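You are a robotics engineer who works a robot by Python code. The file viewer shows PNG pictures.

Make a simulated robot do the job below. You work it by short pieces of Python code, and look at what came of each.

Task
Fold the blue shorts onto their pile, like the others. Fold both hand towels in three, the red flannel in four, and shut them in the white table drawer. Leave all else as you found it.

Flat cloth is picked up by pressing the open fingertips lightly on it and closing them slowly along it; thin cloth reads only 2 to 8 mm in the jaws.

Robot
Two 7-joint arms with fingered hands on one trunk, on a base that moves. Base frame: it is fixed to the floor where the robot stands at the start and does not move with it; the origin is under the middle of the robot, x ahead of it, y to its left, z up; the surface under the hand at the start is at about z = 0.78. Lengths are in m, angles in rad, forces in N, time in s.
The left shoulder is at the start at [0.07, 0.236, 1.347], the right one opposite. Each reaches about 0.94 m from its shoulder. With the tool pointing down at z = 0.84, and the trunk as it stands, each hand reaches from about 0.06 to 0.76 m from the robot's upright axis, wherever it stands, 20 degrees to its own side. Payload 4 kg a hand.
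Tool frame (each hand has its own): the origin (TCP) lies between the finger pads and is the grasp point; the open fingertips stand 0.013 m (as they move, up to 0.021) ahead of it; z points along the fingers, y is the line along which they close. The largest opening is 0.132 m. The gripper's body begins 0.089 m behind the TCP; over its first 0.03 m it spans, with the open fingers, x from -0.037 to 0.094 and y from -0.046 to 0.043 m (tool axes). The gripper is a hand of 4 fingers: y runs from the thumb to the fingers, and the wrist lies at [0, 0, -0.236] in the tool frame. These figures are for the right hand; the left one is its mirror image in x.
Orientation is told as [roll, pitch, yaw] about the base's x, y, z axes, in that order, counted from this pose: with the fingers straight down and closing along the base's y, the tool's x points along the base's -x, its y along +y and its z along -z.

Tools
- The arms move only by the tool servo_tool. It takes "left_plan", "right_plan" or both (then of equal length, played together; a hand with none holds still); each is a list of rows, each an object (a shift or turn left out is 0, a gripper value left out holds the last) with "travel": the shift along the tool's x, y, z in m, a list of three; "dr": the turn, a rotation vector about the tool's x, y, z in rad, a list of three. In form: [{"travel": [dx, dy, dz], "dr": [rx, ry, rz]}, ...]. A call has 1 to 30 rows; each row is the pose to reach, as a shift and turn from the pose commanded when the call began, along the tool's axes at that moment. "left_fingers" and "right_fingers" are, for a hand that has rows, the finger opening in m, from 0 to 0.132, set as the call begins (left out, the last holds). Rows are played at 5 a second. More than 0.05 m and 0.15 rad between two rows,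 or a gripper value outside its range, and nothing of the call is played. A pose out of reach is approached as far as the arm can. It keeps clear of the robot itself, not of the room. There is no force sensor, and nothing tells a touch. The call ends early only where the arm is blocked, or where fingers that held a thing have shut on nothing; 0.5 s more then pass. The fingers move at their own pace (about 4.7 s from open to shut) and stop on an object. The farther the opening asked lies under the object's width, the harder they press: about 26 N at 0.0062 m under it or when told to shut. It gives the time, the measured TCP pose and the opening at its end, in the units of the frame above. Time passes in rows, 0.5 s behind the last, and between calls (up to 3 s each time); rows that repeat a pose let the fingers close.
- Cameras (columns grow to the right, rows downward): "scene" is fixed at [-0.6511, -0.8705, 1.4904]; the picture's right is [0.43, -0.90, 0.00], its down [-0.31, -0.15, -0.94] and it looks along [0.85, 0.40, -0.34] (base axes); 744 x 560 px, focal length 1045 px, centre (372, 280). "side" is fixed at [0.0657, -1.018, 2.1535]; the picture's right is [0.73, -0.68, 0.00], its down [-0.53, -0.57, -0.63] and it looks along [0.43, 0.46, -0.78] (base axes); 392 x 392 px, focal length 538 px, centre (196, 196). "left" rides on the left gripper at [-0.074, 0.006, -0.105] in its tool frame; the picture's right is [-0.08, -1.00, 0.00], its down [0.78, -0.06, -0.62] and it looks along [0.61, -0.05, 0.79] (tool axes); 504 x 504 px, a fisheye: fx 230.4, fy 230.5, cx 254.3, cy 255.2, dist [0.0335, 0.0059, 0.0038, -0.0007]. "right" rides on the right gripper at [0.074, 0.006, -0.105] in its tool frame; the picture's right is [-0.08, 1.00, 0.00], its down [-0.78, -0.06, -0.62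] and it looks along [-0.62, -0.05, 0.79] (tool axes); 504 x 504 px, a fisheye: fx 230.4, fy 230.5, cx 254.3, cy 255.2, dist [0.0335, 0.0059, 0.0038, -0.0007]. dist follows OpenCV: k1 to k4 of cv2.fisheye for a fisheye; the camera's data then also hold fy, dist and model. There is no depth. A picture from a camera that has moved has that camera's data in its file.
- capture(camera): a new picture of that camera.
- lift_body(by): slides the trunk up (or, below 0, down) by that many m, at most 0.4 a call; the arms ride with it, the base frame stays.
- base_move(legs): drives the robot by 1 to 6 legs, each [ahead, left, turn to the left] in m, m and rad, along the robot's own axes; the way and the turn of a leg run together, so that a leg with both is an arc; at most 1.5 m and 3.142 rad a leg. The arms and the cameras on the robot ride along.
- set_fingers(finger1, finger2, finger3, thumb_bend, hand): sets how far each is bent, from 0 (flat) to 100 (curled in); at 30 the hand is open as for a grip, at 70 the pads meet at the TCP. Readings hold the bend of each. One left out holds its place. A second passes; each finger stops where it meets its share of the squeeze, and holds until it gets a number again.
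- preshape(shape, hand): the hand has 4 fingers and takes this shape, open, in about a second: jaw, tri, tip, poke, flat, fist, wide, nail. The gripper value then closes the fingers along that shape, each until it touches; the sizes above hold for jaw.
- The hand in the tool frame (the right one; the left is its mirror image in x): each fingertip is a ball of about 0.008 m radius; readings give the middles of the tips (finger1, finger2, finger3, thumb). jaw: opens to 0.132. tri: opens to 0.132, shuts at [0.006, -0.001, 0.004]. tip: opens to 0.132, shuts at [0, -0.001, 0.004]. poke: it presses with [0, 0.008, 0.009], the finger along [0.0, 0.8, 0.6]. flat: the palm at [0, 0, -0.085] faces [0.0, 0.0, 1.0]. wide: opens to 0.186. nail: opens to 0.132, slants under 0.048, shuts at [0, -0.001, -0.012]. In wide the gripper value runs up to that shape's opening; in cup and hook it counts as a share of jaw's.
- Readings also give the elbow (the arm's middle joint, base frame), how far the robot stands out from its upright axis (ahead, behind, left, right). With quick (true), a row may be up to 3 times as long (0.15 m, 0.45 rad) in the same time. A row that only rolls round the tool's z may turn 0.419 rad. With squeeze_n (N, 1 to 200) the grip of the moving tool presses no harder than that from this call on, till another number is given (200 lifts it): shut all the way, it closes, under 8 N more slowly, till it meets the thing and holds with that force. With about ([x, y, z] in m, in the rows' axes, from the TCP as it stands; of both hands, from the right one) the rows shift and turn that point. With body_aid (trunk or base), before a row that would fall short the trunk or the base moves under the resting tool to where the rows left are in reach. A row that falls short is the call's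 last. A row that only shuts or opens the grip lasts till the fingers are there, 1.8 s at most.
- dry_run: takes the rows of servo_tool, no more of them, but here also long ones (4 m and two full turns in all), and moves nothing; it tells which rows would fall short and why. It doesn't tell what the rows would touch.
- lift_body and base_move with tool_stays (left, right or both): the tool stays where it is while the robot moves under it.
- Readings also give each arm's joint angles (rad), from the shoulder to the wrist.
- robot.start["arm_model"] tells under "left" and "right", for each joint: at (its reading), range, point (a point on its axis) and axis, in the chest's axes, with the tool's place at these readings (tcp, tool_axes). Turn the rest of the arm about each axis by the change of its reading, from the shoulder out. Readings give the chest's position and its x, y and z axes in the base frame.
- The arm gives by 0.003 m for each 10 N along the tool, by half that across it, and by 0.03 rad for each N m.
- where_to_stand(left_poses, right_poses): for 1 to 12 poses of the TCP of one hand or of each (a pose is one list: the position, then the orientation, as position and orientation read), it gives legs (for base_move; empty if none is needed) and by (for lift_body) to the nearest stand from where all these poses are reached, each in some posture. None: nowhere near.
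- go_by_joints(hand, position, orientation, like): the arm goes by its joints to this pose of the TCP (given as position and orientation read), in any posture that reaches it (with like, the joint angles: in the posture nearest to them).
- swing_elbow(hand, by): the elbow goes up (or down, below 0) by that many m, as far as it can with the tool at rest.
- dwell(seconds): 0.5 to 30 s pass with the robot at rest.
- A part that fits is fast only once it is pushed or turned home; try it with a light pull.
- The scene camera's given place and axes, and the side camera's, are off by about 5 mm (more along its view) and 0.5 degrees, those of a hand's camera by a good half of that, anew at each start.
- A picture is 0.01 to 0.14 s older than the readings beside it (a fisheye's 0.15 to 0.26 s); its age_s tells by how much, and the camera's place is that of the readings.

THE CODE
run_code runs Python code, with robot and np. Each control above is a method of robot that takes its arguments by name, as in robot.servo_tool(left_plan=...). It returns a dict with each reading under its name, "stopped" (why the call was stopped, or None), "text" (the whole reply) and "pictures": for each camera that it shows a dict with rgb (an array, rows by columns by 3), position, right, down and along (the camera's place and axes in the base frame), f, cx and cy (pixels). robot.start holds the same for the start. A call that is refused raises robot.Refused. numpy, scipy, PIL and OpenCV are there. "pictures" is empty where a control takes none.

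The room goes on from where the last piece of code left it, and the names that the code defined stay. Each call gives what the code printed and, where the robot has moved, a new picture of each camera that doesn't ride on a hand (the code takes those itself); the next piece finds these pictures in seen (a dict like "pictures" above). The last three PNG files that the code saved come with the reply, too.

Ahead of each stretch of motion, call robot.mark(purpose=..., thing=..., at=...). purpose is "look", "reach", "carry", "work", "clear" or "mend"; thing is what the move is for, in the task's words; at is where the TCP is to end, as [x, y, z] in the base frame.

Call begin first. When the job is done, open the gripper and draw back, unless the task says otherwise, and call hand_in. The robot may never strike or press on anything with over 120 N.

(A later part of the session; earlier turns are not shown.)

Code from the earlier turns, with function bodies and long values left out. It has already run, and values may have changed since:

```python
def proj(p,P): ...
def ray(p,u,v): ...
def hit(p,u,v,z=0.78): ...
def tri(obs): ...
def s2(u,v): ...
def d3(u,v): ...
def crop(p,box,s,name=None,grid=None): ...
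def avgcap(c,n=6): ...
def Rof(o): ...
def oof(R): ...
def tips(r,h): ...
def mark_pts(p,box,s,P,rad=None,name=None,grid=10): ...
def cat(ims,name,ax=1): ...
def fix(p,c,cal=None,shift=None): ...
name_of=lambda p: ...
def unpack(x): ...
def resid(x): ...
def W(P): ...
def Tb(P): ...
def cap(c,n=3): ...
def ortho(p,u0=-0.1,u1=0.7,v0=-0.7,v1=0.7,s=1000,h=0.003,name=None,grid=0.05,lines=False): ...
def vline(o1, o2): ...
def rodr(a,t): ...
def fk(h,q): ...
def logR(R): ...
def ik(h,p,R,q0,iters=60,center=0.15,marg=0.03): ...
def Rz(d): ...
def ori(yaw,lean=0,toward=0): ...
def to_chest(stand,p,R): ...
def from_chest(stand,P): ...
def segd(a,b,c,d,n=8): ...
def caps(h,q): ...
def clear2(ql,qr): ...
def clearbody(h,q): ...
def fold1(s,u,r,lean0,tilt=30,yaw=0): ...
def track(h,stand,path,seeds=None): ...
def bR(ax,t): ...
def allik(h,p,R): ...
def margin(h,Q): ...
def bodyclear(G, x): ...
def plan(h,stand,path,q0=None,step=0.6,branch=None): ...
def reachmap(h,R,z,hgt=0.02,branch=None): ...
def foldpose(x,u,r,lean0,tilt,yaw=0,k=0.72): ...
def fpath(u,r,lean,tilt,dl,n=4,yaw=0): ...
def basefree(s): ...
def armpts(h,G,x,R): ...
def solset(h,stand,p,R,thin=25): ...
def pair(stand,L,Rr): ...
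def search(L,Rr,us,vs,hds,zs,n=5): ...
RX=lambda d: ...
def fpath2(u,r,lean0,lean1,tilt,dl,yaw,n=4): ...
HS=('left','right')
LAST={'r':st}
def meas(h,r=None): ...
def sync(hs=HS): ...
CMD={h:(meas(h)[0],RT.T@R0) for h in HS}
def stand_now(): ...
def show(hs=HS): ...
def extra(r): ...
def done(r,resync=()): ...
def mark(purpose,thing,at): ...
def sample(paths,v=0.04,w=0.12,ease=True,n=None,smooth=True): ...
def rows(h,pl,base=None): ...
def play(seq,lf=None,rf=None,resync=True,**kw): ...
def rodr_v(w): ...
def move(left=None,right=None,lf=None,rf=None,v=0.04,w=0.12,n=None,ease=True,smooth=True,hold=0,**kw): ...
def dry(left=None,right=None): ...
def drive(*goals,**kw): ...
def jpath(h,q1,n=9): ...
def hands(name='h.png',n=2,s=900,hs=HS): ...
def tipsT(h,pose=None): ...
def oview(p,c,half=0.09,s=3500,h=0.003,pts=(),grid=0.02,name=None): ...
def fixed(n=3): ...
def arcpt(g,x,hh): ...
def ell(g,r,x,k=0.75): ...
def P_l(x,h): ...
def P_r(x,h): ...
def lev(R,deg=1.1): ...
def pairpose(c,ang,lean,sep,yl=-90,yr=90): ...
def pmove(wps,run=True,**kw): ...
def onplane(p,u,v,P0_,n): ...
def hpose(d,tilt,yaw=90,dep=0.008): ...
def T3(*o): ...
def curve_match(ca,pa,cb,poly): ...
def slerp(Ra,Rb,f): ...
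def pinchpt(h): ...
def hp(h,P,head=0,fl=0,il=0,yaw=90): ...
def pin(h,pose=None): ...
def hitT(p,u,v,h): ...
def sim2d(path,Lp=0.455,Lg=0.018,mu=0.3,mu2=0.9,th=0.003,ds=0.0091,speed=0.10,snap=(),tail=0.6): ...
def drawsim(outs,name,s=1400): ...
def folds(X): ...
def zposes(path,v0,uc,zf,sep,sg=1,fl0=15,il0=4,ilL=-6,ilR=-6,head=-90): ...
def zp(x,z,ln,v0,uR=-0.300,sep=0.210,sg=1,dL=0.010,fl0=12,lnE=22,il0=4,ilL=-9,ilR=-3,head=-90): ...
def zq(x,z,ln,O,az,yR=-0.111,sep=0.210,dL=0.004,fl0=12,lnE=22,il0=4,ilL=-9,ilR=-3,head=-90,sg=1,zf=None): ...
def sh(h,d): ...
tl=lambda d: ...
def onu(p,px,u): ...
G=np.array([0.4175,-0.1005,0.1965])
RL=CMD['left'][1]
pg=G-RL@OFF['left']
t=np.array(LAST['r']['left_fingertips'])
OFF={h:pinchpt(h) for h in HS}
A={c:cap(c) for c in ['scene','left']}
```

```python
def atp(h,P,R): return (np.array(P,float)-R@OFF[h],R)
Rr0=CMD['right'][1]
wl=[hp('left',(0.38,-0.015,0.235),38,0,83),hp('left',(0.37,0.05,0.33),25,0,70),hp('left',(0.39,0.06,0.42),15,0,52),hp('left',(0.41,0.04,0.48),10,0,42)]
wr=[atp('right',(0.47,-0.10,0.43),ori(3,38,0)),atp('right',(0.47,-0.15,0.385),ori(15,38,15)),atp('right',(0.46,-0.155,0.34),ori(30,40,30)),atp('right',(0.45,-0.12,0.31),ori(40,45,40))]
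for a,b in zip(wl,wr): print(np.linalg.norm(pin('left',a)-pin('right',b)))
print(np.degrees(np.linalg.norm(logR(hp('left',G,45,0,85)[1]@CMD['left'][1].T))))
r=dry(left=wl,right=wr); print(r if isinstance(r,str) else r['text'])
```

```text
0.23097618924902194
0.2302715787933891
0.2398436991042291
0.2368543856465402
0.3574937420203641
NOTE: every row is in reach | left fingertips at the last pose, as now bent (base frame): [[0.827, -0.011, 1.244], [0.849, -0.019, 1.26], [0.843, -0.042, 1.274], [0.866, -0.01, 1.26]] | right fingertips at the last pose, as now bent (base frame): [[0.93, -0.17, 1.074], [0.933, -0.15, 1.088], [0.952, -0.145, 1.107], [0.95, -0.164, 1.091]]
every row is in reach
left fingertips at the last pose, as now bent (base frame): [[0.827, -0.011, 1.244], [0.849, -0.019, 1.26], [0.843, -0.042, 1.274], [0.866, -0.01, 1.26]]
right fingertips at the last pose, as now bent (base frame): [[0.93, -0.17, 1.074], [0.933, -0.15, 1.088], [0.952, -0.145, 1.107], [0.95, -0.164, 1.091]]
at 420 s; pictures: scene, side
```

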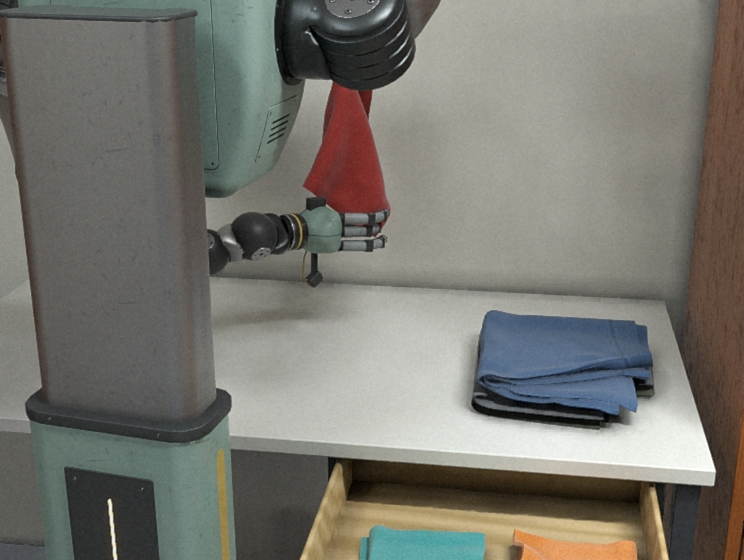

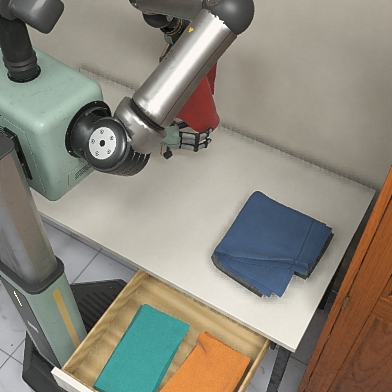

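```python
mark('work','red flannel',wl[-1][0])
move(left=wl,right=wr,v=0.025,w=0.09)
show()
t=np.array(LAST['r']['left_fingertips']); print(np.linalg.norm(t[1]-t[3]))
A={c:cap(c,1) for c in ['scene','side','left','right']}
cat([crop(A['left'],(0,0,504,504),1),crop(A['right'],(0,0,504,504),1),crop(A['scene'],(260,20,500,272),2)],'a.png')
```

```text
NOTE: left joints allow a turn about the tool's z of: [3.316, -2.793] | right joints allow a turn about the tool's z of: [2.793, -3.142]
left p [0.4075 0.0408 0.4828] err [-0.0002 -0.0004  0.    ] aerr 0.003 w 0.0274 q [ 2.    0.85 -1.63  2.09 -0.89  0.31  0.22] elb [0.26 0.51 0.67]
right p [ 0.446  -0.1224  0.3146] err [-0.0001 -0.0001  0.0002] aerr 0.003 w 0.0 q [ 1.94  1.02 -2.15  2.14 -0.47 -0.15  0.18] elb [ 0.09 -0.47  0.63]
stand [-0.103  0.08  -7.619  1.35 ] t 423.8
0.01850216203582706
at 425 s; pictures: scene, side, a.png
```

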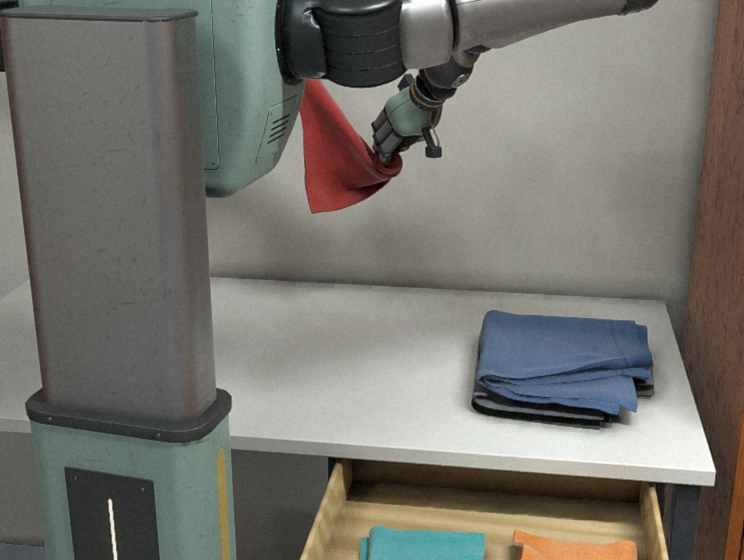

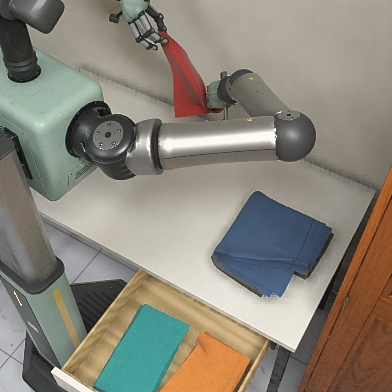

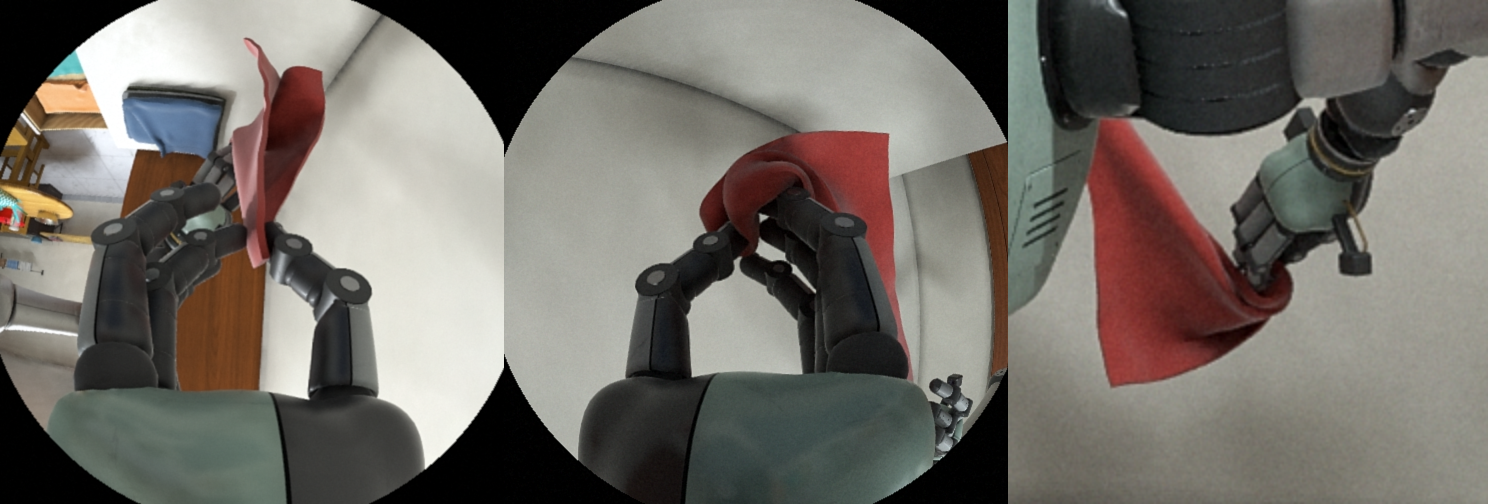

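```python
pR=np.array([0.43,-0.20,0.33])
mark('clear','red flannel',pR)
move(right=[(CMD['right'][0]+[0,0,0.004],CMD['right'][1])],rf=0.028,n=4,squeeze_n=200)
move(right=[((0.435,-0.16,0.34),ori(50,48,50)),(pR,ori(65,55,65))],v=0.025,w=0.1,hold=3)
show()
t=np.array(LAST['r']['left_fingertips']); print(np.linalg.norm(t[1]-t[3]))
```

```text
NOTE: right joints allow a turn about the tool's z of: [2.793, -3.142]
NOTE: right joints allow a turn about the tool's z of: [3.491, -2.618]
left p [0.4075 0.0415 0.4829] err [-0.0002  0.0003  0.0001] aerr 0.004 w 0.0274 q [ 2.    0.86 -1.63  2.09 -0.88  0.31  0.22] elb [0.26 0.52 0.67]
right p [ 0.4301 -0.1993  0.33  ] err [0.     0.0002 0.    ] aerr 0.003 w 0.0293 q [ 1.88  1.21 -2.14  1.85 -0.42  0.54 -0.4 ] elb [ 0.04 -0.49  0.6 ]
stand [-0.103  0.08  -7.619  1.351] t 429.2
0.01850216203582706
at 429 s; pictures: scene, side
```

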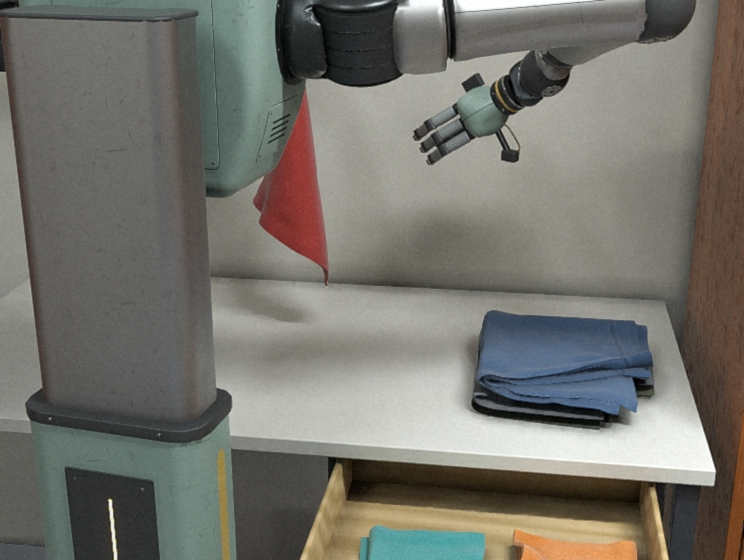

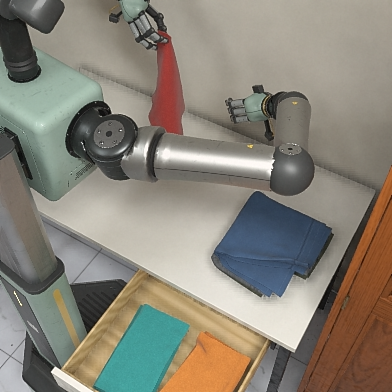

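```python
A={c:cap(c,2) for c in ['scene','side','left','right']}
cat([crop(A['left'],(120,0,400,300),3,grid=20),crop(A['right'],(100,60,400,400),3,grid=20)],'a.png')
cat([crop(A['scene'],(230,40,400,320),3,grid=20),crop(A['side'],(120,10,240,160),6,grid=10)],'b.png')
```

```text
at 432 s; pictures: a.png, b.png
```

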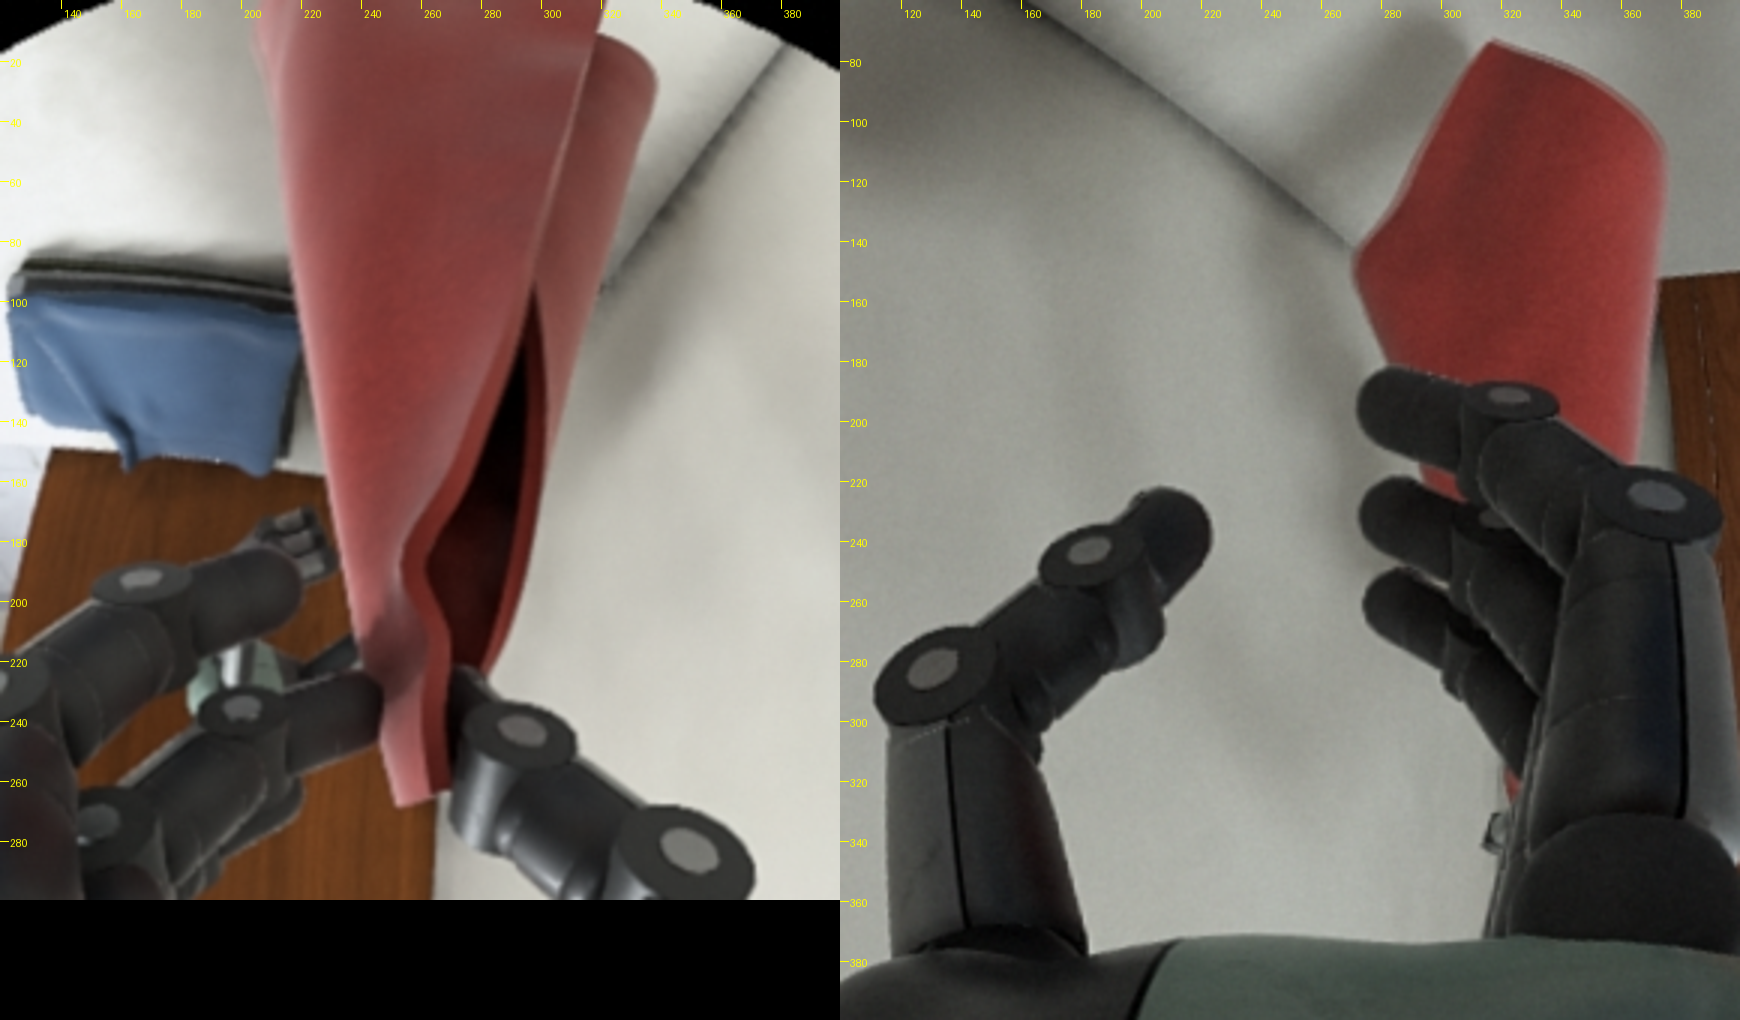

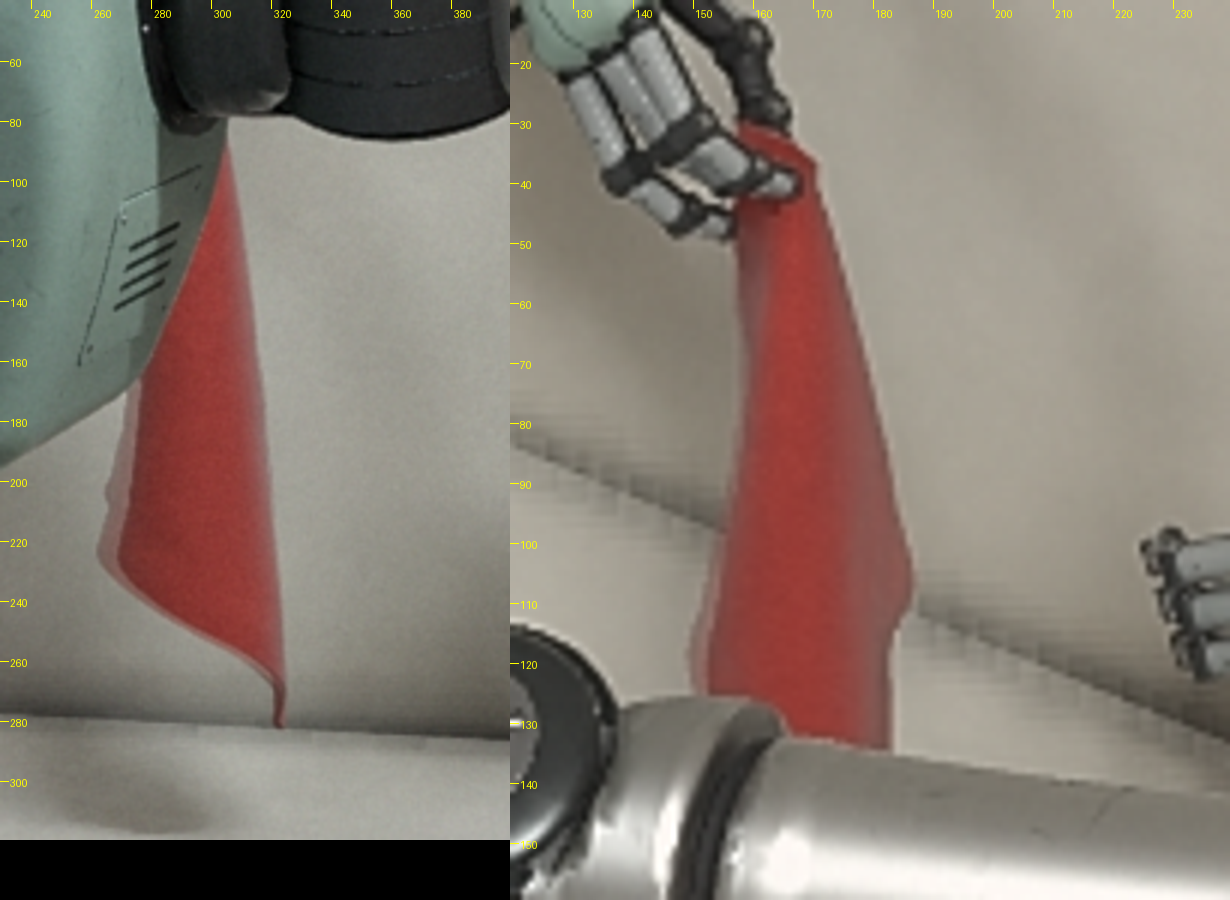

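```python
st=tuple(stand_now())
for ln,tw in [(30,-45),(30,-10),(25,-60),(20,-30),(35,-30)]:
    wl=[atp('left',(0.41,0.04,0.475),ori(65,36,-70)),atp('left',(0.41,0.035,0.465),ori(20,(36+ln)/2,(tw-70)/2)),atp('left',(0.41,0.03,0.455),ori(-25,ln,tw))]
    more=[atp('left',(0.41,0.08,0.42),ori(-60,ln,-50)),atp('left',(0.41,0.13,0.36),ori(-95,25,-70))]
    b,qs=plan('left',st,[CMD['left']]+wl+more,q0=np.array(LAST['r']['left_joint angles']),step=1.0)
    print(ln,tw,round(b,2),None if qs is None else qs[3].round(2),None if qs is None else qs[-1].round(2))
wl=[atp('left',(0.41,0.04,0.475),ori(65,36,-70)),atp('left',(0.41,0.035,0.465),ori(20,30,-50)),atp('left',(0.41,0.03,0.455),ori(-25,25,-35))]
wr=[((0.41,-0.205,0.29),ori(64,62,64)),((0.39,-0.19,0.245),ori(62,70,62)),((0.38,-0.17,0.22),ori(60,75,60))]
r=dry(left=wl,right=wr); print(r if isinstance(r,str) else r['text'])
```

```text
30 -45 -2.0 [ 2.36  0.51 -1.97  2.12 -0.91  0.15 -1.75] [ 1.69  0.88 -1.45  2.1  -1.28  0.1   2.89]
30 -10 -2.0 [ 2.53  0.19 -2.06  2.08 -1.    0.18 -1.6 ] [ 1.69  0.88 -1.45  2.1  -1.28  0.1   2.89]
25 -60 -2.0 [ 2.38  0.5  -2.04  2.02 -0.83  0.35 -1.8 ] [ 1.69  0.88 -1.45  2.1  -1.28  0.1   2.89]
20 -30 -2.0 [ 2.44  0.31 -2.04  1.97 -0.97  0.36 -1.75] [ 1.69  0.88 -1.45  2.1  -1.28  0.1   2.89]
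35 -30 -2.0 [ 2.26  0.46 -1.81  2.19 -1.14 -0.05 -1.67] [ 1.69  0.88 -1.45  2.1  -1.28  0.1   2.89]
NOTE: every row is in reach | left fingertips at the last pose, as now bent (base frame): [[0.886, -0.001, 1.242], [0.862, -0.014, 1.234], [0.845, 0.005, 1.221], [0.859, -0.032, 1.235]] | right fingertips at the last pose, as now bent (base frame): [[0.867, -0.22, 0.977], [0.869, -0.215, 0.999], [0.87, -0.209, 1.021], [0.913, -0.227, 0.999]]
every row is in reach
left fingertips at the last pose, as now bent (base frame): [[0.886, -0.001, 1.242], [0.862, -0.014, 1.234], [0.845, 0.005, 1.221], [0.859, -0.032, 1.235]]
right fingertips at the last pose, as now bent (base frame): [[0.867, -0.22, 0.977], [0.869, -0.215, 0.999], [0.87, -0.209, 1.021], [0.913, -0.227, 0.999]]
at 435 s; pictures: scene, side
```

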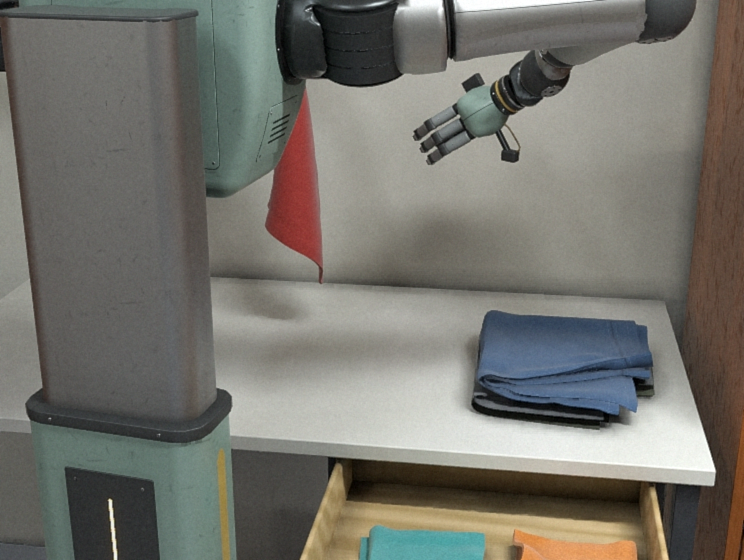

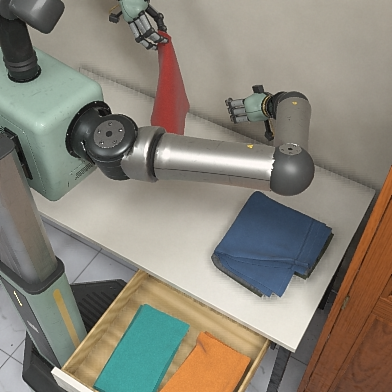

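```python
mark('reach','red flannel',wr[-1][0])
move(left=wl,right=wr,v=0.03,w=0.1,hold=2)
show()
t=np.array(LAST['r']['left_fingertips']); print(np.linalg.norm(t[1]-t[3]))
print(robot.start['arm_model']['left'] if isinstance(robot.start['arm_model']['left'],str) else [j['range'] for j in robot.start['arm_model']['left']['joints']] if 'joints' in robot.start['arm_model']['left'] else robot.start['arm_model']['left'].keys())
```

```text
NOTE: left joints allow a turn about the tool's z of: [1.396, -4.712] | right joints allow a turn about the tool's z of: [3.665, -2.618]
left p [0.4092 0.0327 0.4582] err [-0.      0.0002  0.    ] aerr 0.002 w 0.0274 q [ 2.34  0.43 -1.89  2.07 -1.07  0.21 -1.74] elb [0.26 0.39 0.79]
right p [ 0.3796 -0.1706  0.2202] err [-0.0001 -0.0002  0.0001] aerr 0.005 w 0.0293 q [ 1.32  1.23 -2.16  1.82  0.3   0.55 -0.5 ] elb [ 0.03 -0.49  0.52]
stand [-0.103  0.08  -7.619  1.351] t 441.0
0.018049930747789593
dict_keys(['at', 'range', 'point', 'axis', 'slides', 'tcp', 'tool_axes'])
at 441 s; pictures: scene, side
```

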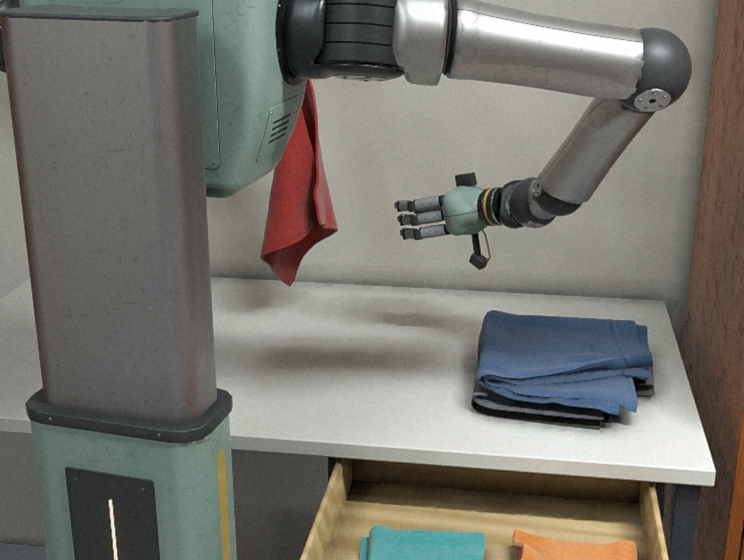

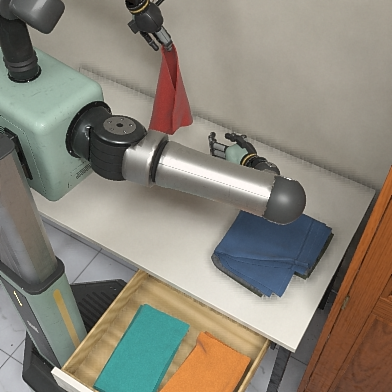

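```python
A={c:cap(c,1) for c in ['scene','side','left','right']}
cat([crop(A['left'],(120,0,400,300),3,grid=20),crop(A['right'],(100,60,400,400),3,grid=20)],'a.png')
cat([crop(A['scene'],(230,40,430,320),3,grid=20),crop(A['side'],(120,10,240,160),6,grid=10)],'b.png')
```

```text
at 443 s; pictures: a.png, b.png
```

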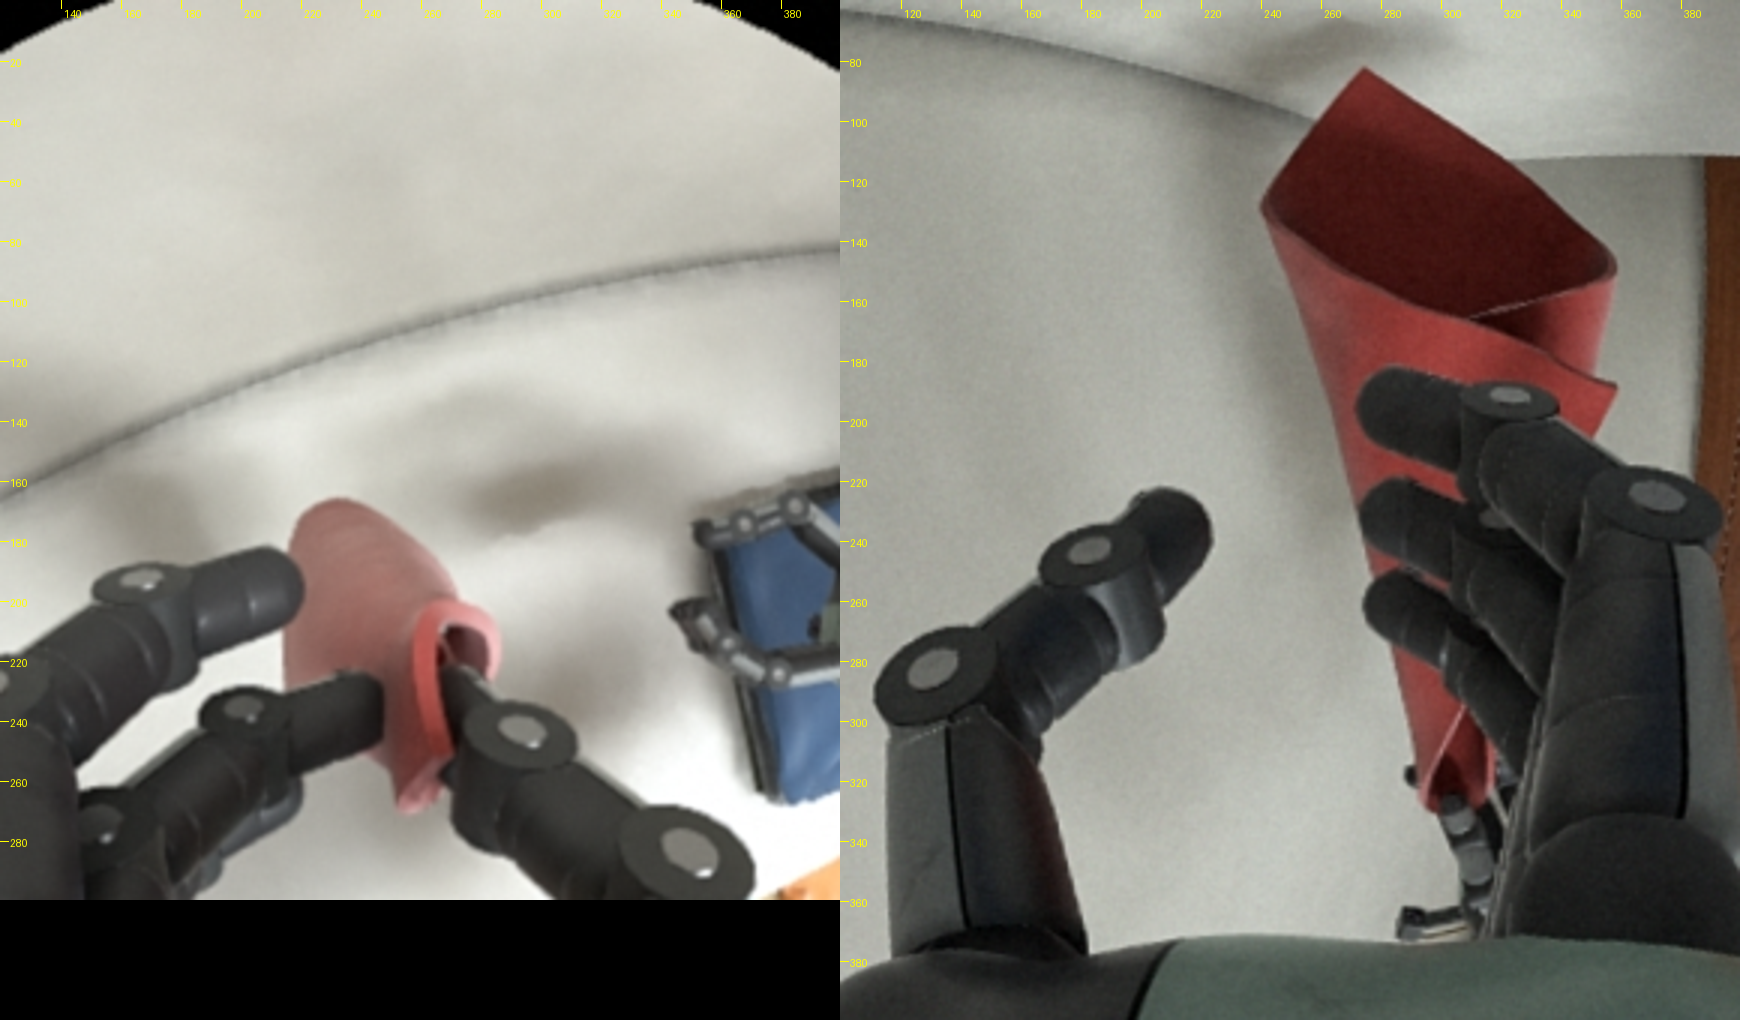

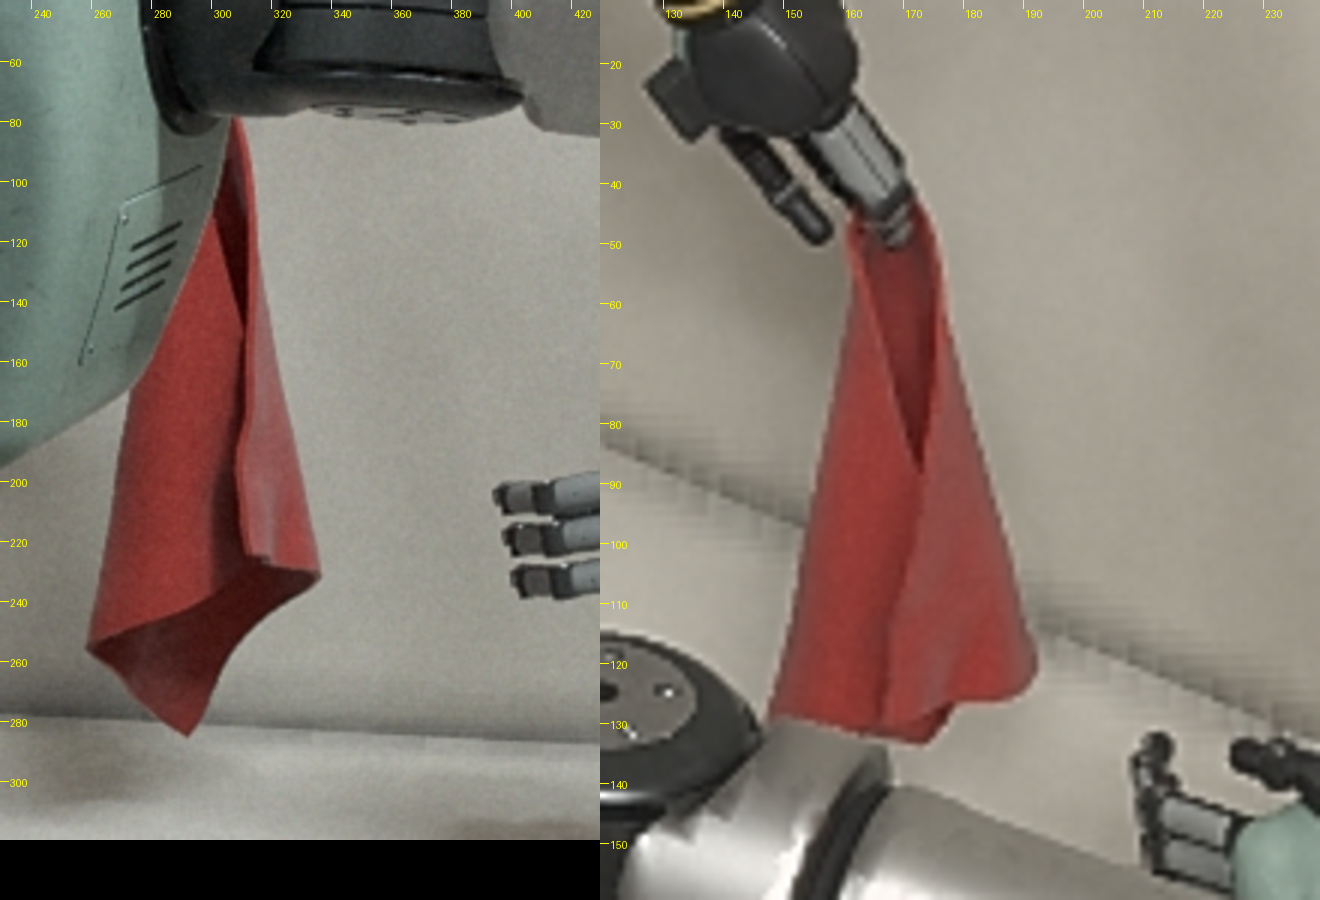

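```python
A={c:cap(c,2) for c in ['scene','side','left','right']}
cat([crop(A['scene'],(250,160,350,270),7,grid=10),crop(A['side'],(140,80,200,145),10,grid=10),crop(A['right'],(280,130,380,240),6,grid=10)],'a.png')
print(robot.start['arm_model']['left']['range'])
print(T3(('scene',312,224),('right',359,189)))
X=T3(('scene',312,224),('right',359,189))[0]; print(proj(A['side'],W(X)), np.linalg.norm(X-pin('left')))
print(T3(('scene',292,285),('right',274,82)), pin('left'))
```

```text
[[-1.15192, 2.96706], [-0.40143, 2.56563], [-2.56563, 2.56563], [0.03491, 2.51327], [-1.46608, 1.46608], [-2.00713, 2.00713], [-3.00197, 3.00197]]
(array([ 0.337, -0.009,  0.211]), array([0.0011, 0.0011]))
[167.5034 130.9578] 0.2577193363118999
(array([0.463, 0.057, 0.055]), array([0.0008, 0.0008])) [0.41   0.0304 0.455 ]
at 443 s; pictures: a.png
```

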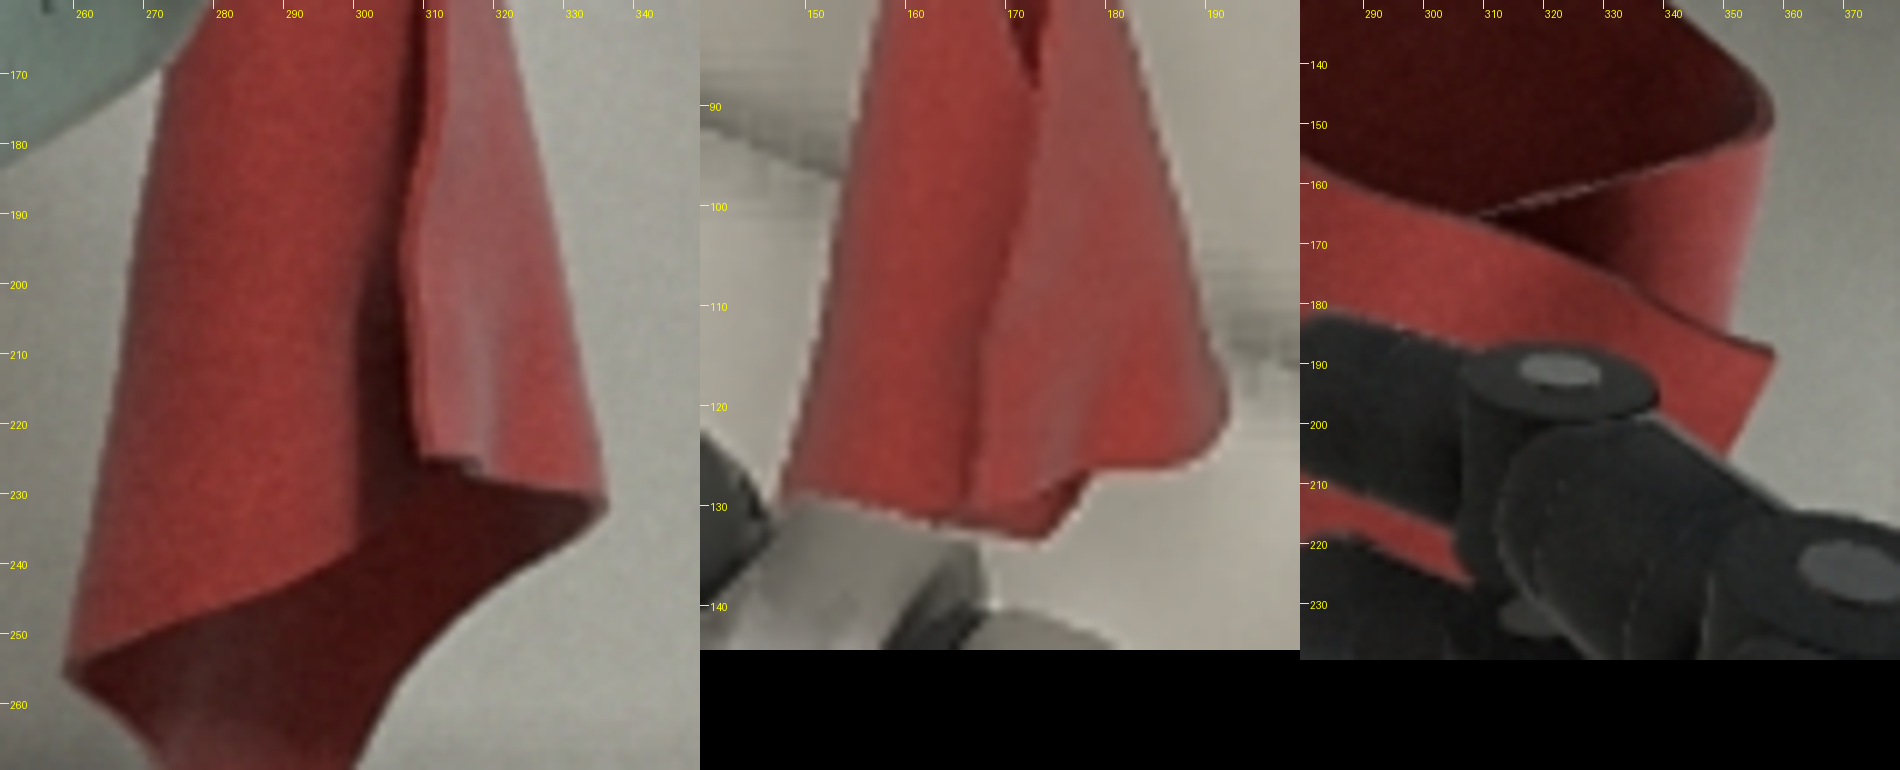

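```python
print(T3(('scene',309.5,225),('right',358.5,188),('side',166.5,131)))
print(curve_match('right',[(358.5,188),(350,186),(335,178),(320,171),(307,166),(280,156),(243,132)],'scene',[(309.5,225),(317,225),(320,228),(328,229),(336,231)]))
print(curve_match('right',[(358.5,188),(350,186),(335,178),(320,171),(307,166),(280,156),(243,132)],'side',[(166.5,131),(172,129),(178,126.5),(187,126),(192,120)]))
print(curve_match('scene',[(309.5,225),(308,210),(307,196),(310,175),(312,150),(313,110)],'side',[(166.5,131),(167,118),(170,105),(173,88),(175,65),(176,52)]))
print('B hem',curve_match('right',[(358,152),(340,157),(320,162),(307,166)],'scene',[(259,255),(275,249),(290,243),(300,238),(310,232)]))
```

```text
(array([ 0.337, -0.005,  0.21 ]), array([0.0007, 0.0003, 0.0008]))
[[ 0.336 -0.021  0.208  0.   ]
 [ 0.347 -0.008  0.208  0.   ]
 [ 0.357 -0.041  0.197  0.   ]
 [ 0.381 -0.013  0.192  0.001]
 [ 0.387 -0.039  0.186  0.001]
 [ 0.421 -0.033  0.175  0.001]
 [ 0.477 -0.021  0.148  0.01 ]]
[[ 0.337 -0.006  0.21   0.   ]
 [ 0.347 -0.01   0.208  0.   ]
 [ 0.364 -0.011  0.199  0.   ]
 [ 0.381 -0.012  0.192  0.   ]
 [ 0.395 -0.015  0.186  0.   ]
 [ 0.422 -0.028  0.173  0.   ]
 [ 0.483 -0.007  0.136  0.   ]]
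[[ 0.338 -0.005  0.21   0.   ]
 [ 0.349  0.     0.233  0.   ]
 [ 0.361  0.004  0.253  0.   ]
 [ 0.37  -0.     0.287  0.   ]
 [ 0.381 -0.002  0.326  0.   ]
 [ 0.397 -0.002  0.389  0.   ]]
B hem [[0.344 0.047 0.168 0.   ]
 [0.364 0.024 0.175 0.   ]
 [0.386 0.007 0.182 0.   ]
 [0.401 0.008 0.183 0.004]]
at 443 s; pictures: none, as the robot has not moved
```

```python
G=np.array([0.362,-0.005,0.219])
for yaw,ln in [(0,45),(0,55),(0,65),(10,55),(10,65),(20,65)]:
    R=ori(yaw,ln,yaw)
    out=[pair(st,CMD['left'],atp('right',G-d*R[:,2],R)) for d in (0,0.05)]
    print(yaw,ln,[None if o is None else (o[0],o[2],o[3],o[5]) for o in out])
R=ori(8,58,8)
wr=[((0.33,-0.13,0.24),ori(38,66,38)),atp('right',G-0.06*R[:,2]+[0,-0.01,0],ori(12,59,12)),atp('right',G-0.04*R[:,2],R),atp('right',G,R)]
r=dry(right=wr); print(r if isinstance(r,str) else r['text'])
```

```text
0 45 [(0.26, 0.26, 0.13, array([ 1.1,  0.5, -2. ,  2.3,  1.1, -1.7, -0.8])), (0.12, 0.12, 0.13, array([ 1.5,  0.3, -2.4,  2.4,  1.3, -1.8, -0.6]))]
0 55 [(0.27, 0.27, 0.15, array([ 0.7,  0.5, -1.2,  2.2, -1.2, -1.7,  0.8])), (0.11, 0.11, 0.16, array([ 0.3,  0.4, -0.9,  2.4, -1.3, -1.8,  0.6]))]
0 65 [(0.27, 0.27, 0.17, array([ 1.3,  0.4, -2.1,  2.2, -0.5, -1.7,  1. ])), (0.14, 0.14, 0.17, array([ 1.4,  0.4, -2.2,  2.4, -0.3, -1.9,  0.8]))]
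10 55 [(0.22, 0.22, 0.14, array([ 1.3,  0.5, -1.9,  2.3, -1.2, -1.4,  1.4])), (0.06, 0.06, 0.16, array([ 0.5,  0.6, -1.1,  2.5, -1.4, -1.6,  0.8]))]
10 65 [(0.26, 0.26, 0.16, array([ 1.4,  0.3, -2.1,  2.3, -1.2, -1.6,  1.5])), (0.11, 0.11, 0.18, array([ 1. ,  0.5, -1.7,  2.4, -1.3, -1.8,  1.3]))]
20 65 [(0.24, 0.24, 0.17, array([ 1.1,  0.6, -2.3,  2.3,  1.2, -0.9, -0.9])), (0.08, 0.08, 0.18, array([ 1.6,  0.3, -2.3,  2.4, -1.3, -1.7,  1.9]))]
NOTE: right hand would fall short: row 2, 3 (row 2: the arm would meet the robot's body; short by 0.013 m and 0.052 rad; another posture of the arm reaches the last pose; with body_aid the robot looks for a place from which the rows are in reach) | right fingertips at the last pose, as now bent (base frame): [[0.804, -0.055, 0.98], [0.815, -0.05, 0.999], [0.826, -0.045, 1.019], [0.833, -0.093, 1.0]]
right hand would fall short: row 2, 3 (row 2: the arm would meet the robot's body; short by 0.013 m and 0.052 rad; another posture of the arm reaches the last pose; with body_aid the robot looks for a place from which the rows are in reach)
right fingertips at the last pose, as now bent (base frame): [[0.804, -0.055, 0.98], [0.815, -0.05, 0.999], [0.826, -0.045, 1.019], [0.833, -0.093, 1.0]]
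at 443 s; pictures: scene, side
```

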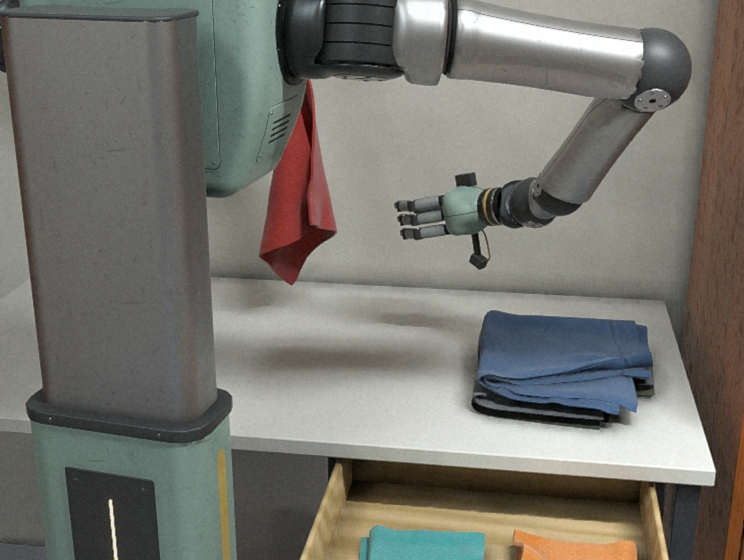

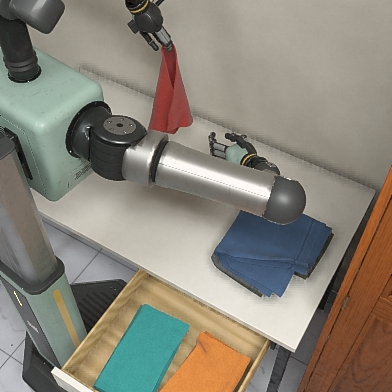

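```python
PL0=pin('left'); PL=np.array([0.47,0.0,0.455]); rot=40
G=PL+Rz(rot)@(np.array([0.362,-0.005,0.219])-PL0); print(G)
RL=Rz(rot)@CMD['left'][1]
R=ori(rot-2,70,rot-2)
wl=[atp('left',PL,RL)]; wr=[atp('right',G-0.09*R[:,2]+[0,0,-0.008],R)]
r=dry(left=wl*2,right=wr+[atp('right',G,R)]); ok='every row is in reach' in (r if isinstance(r,str) else r['text']); print(ok)
if ok:
    mark('reach','red flannel',wr[-1][0])
    move(left=wl,right=wr,v=0.012,w=0.07,hold=3); show()
```

```text
[ 0.456 -0.058  0.219]
NOTE: every row is in reach | left fingertips at the last pose, as now bent (base frame): [[0.932, -0.002, 1.242], [0.922, -0.028, 1.235], [0.897, -0.024, 1.221], [0.932, -0.043, 1.236]] | right fingertips at the last pose, as now bent (base frame): [[0.907, -0.089, 0.978], [0.912, -0.082, 0.999], [0.916, -0.076, 1.021], [0.948, -0.111, 1.0]]
True
NOTE: left joints allow a turn about the tool's z of: [2.094, -4.189] | right joints allow a turn about the tool's z of: [3.491, -2.443]
left p [0.4675 0.0015 0.458 ] err [-0.0002  0.0001 -0.0001] aerr 0.007 w 0.0274 q [ 2.34  0.06 -1.99  1.68 -1.23  0.3  -1.18] elb [0.25 0.26 0.8 ]
right p [ 0.3852 -0.1128  0.2441] err [ 0.0002 -0.      0.0001] aerr 0.004 w 0.0293 q [ 1.26  1.22 -2.12  2.2   0.39 -0.19 -0.52] elb [ 0.03 -0.49  0.51]
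stand [-0.103  0.08  -7.619  1.35 ] t 445.8
at 446 s; pictures: scene, side
```

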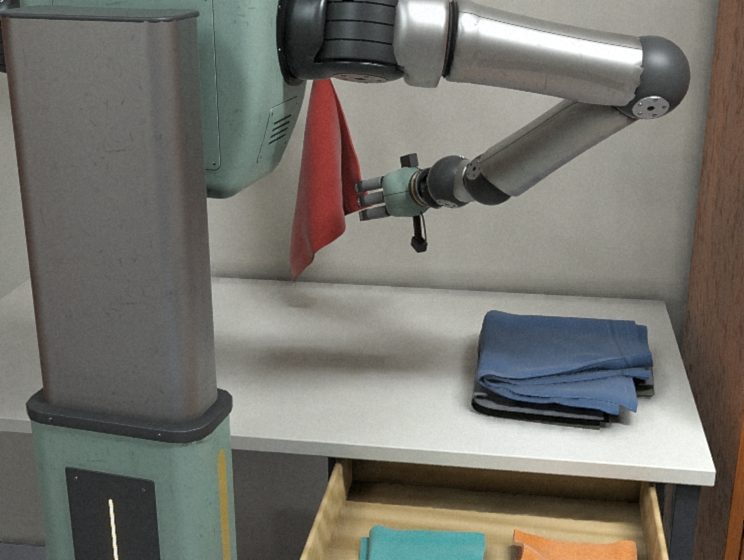

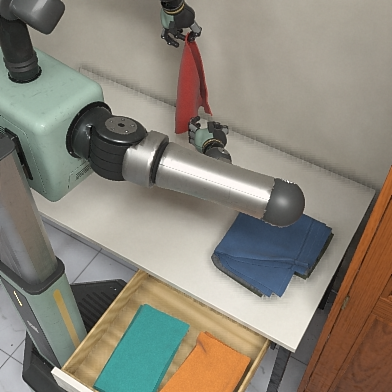

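```python
A={c:cap(c,2) for c in ['scene','side','left','right']}
cat([crop(A['scene'],(280,150,400,290),7,grid=10),crop(A['right'],(160,80,380,340),4,grid=20)],'a.png')
cat([crop(A['side'],(160,30,250,150),7,grid=10),crop(A['left'],(170,150,340,300),4,grid=20)],'b.png')
Dp=PL+Rz(rot)@(np.array([0.337,-0.006,0.21])-PL0); print(Dp,[proj(A[c],W(Dp)) for c in ('scene','right','side')])
```

```text
[ 0.4375 -0.0748  0.21  ] [array([361.2481, 210.5296]), array([246.106 , 179.1382]), array([202.7024, 119.4364])]
at 448 s; pictures: a.png, b.png
```

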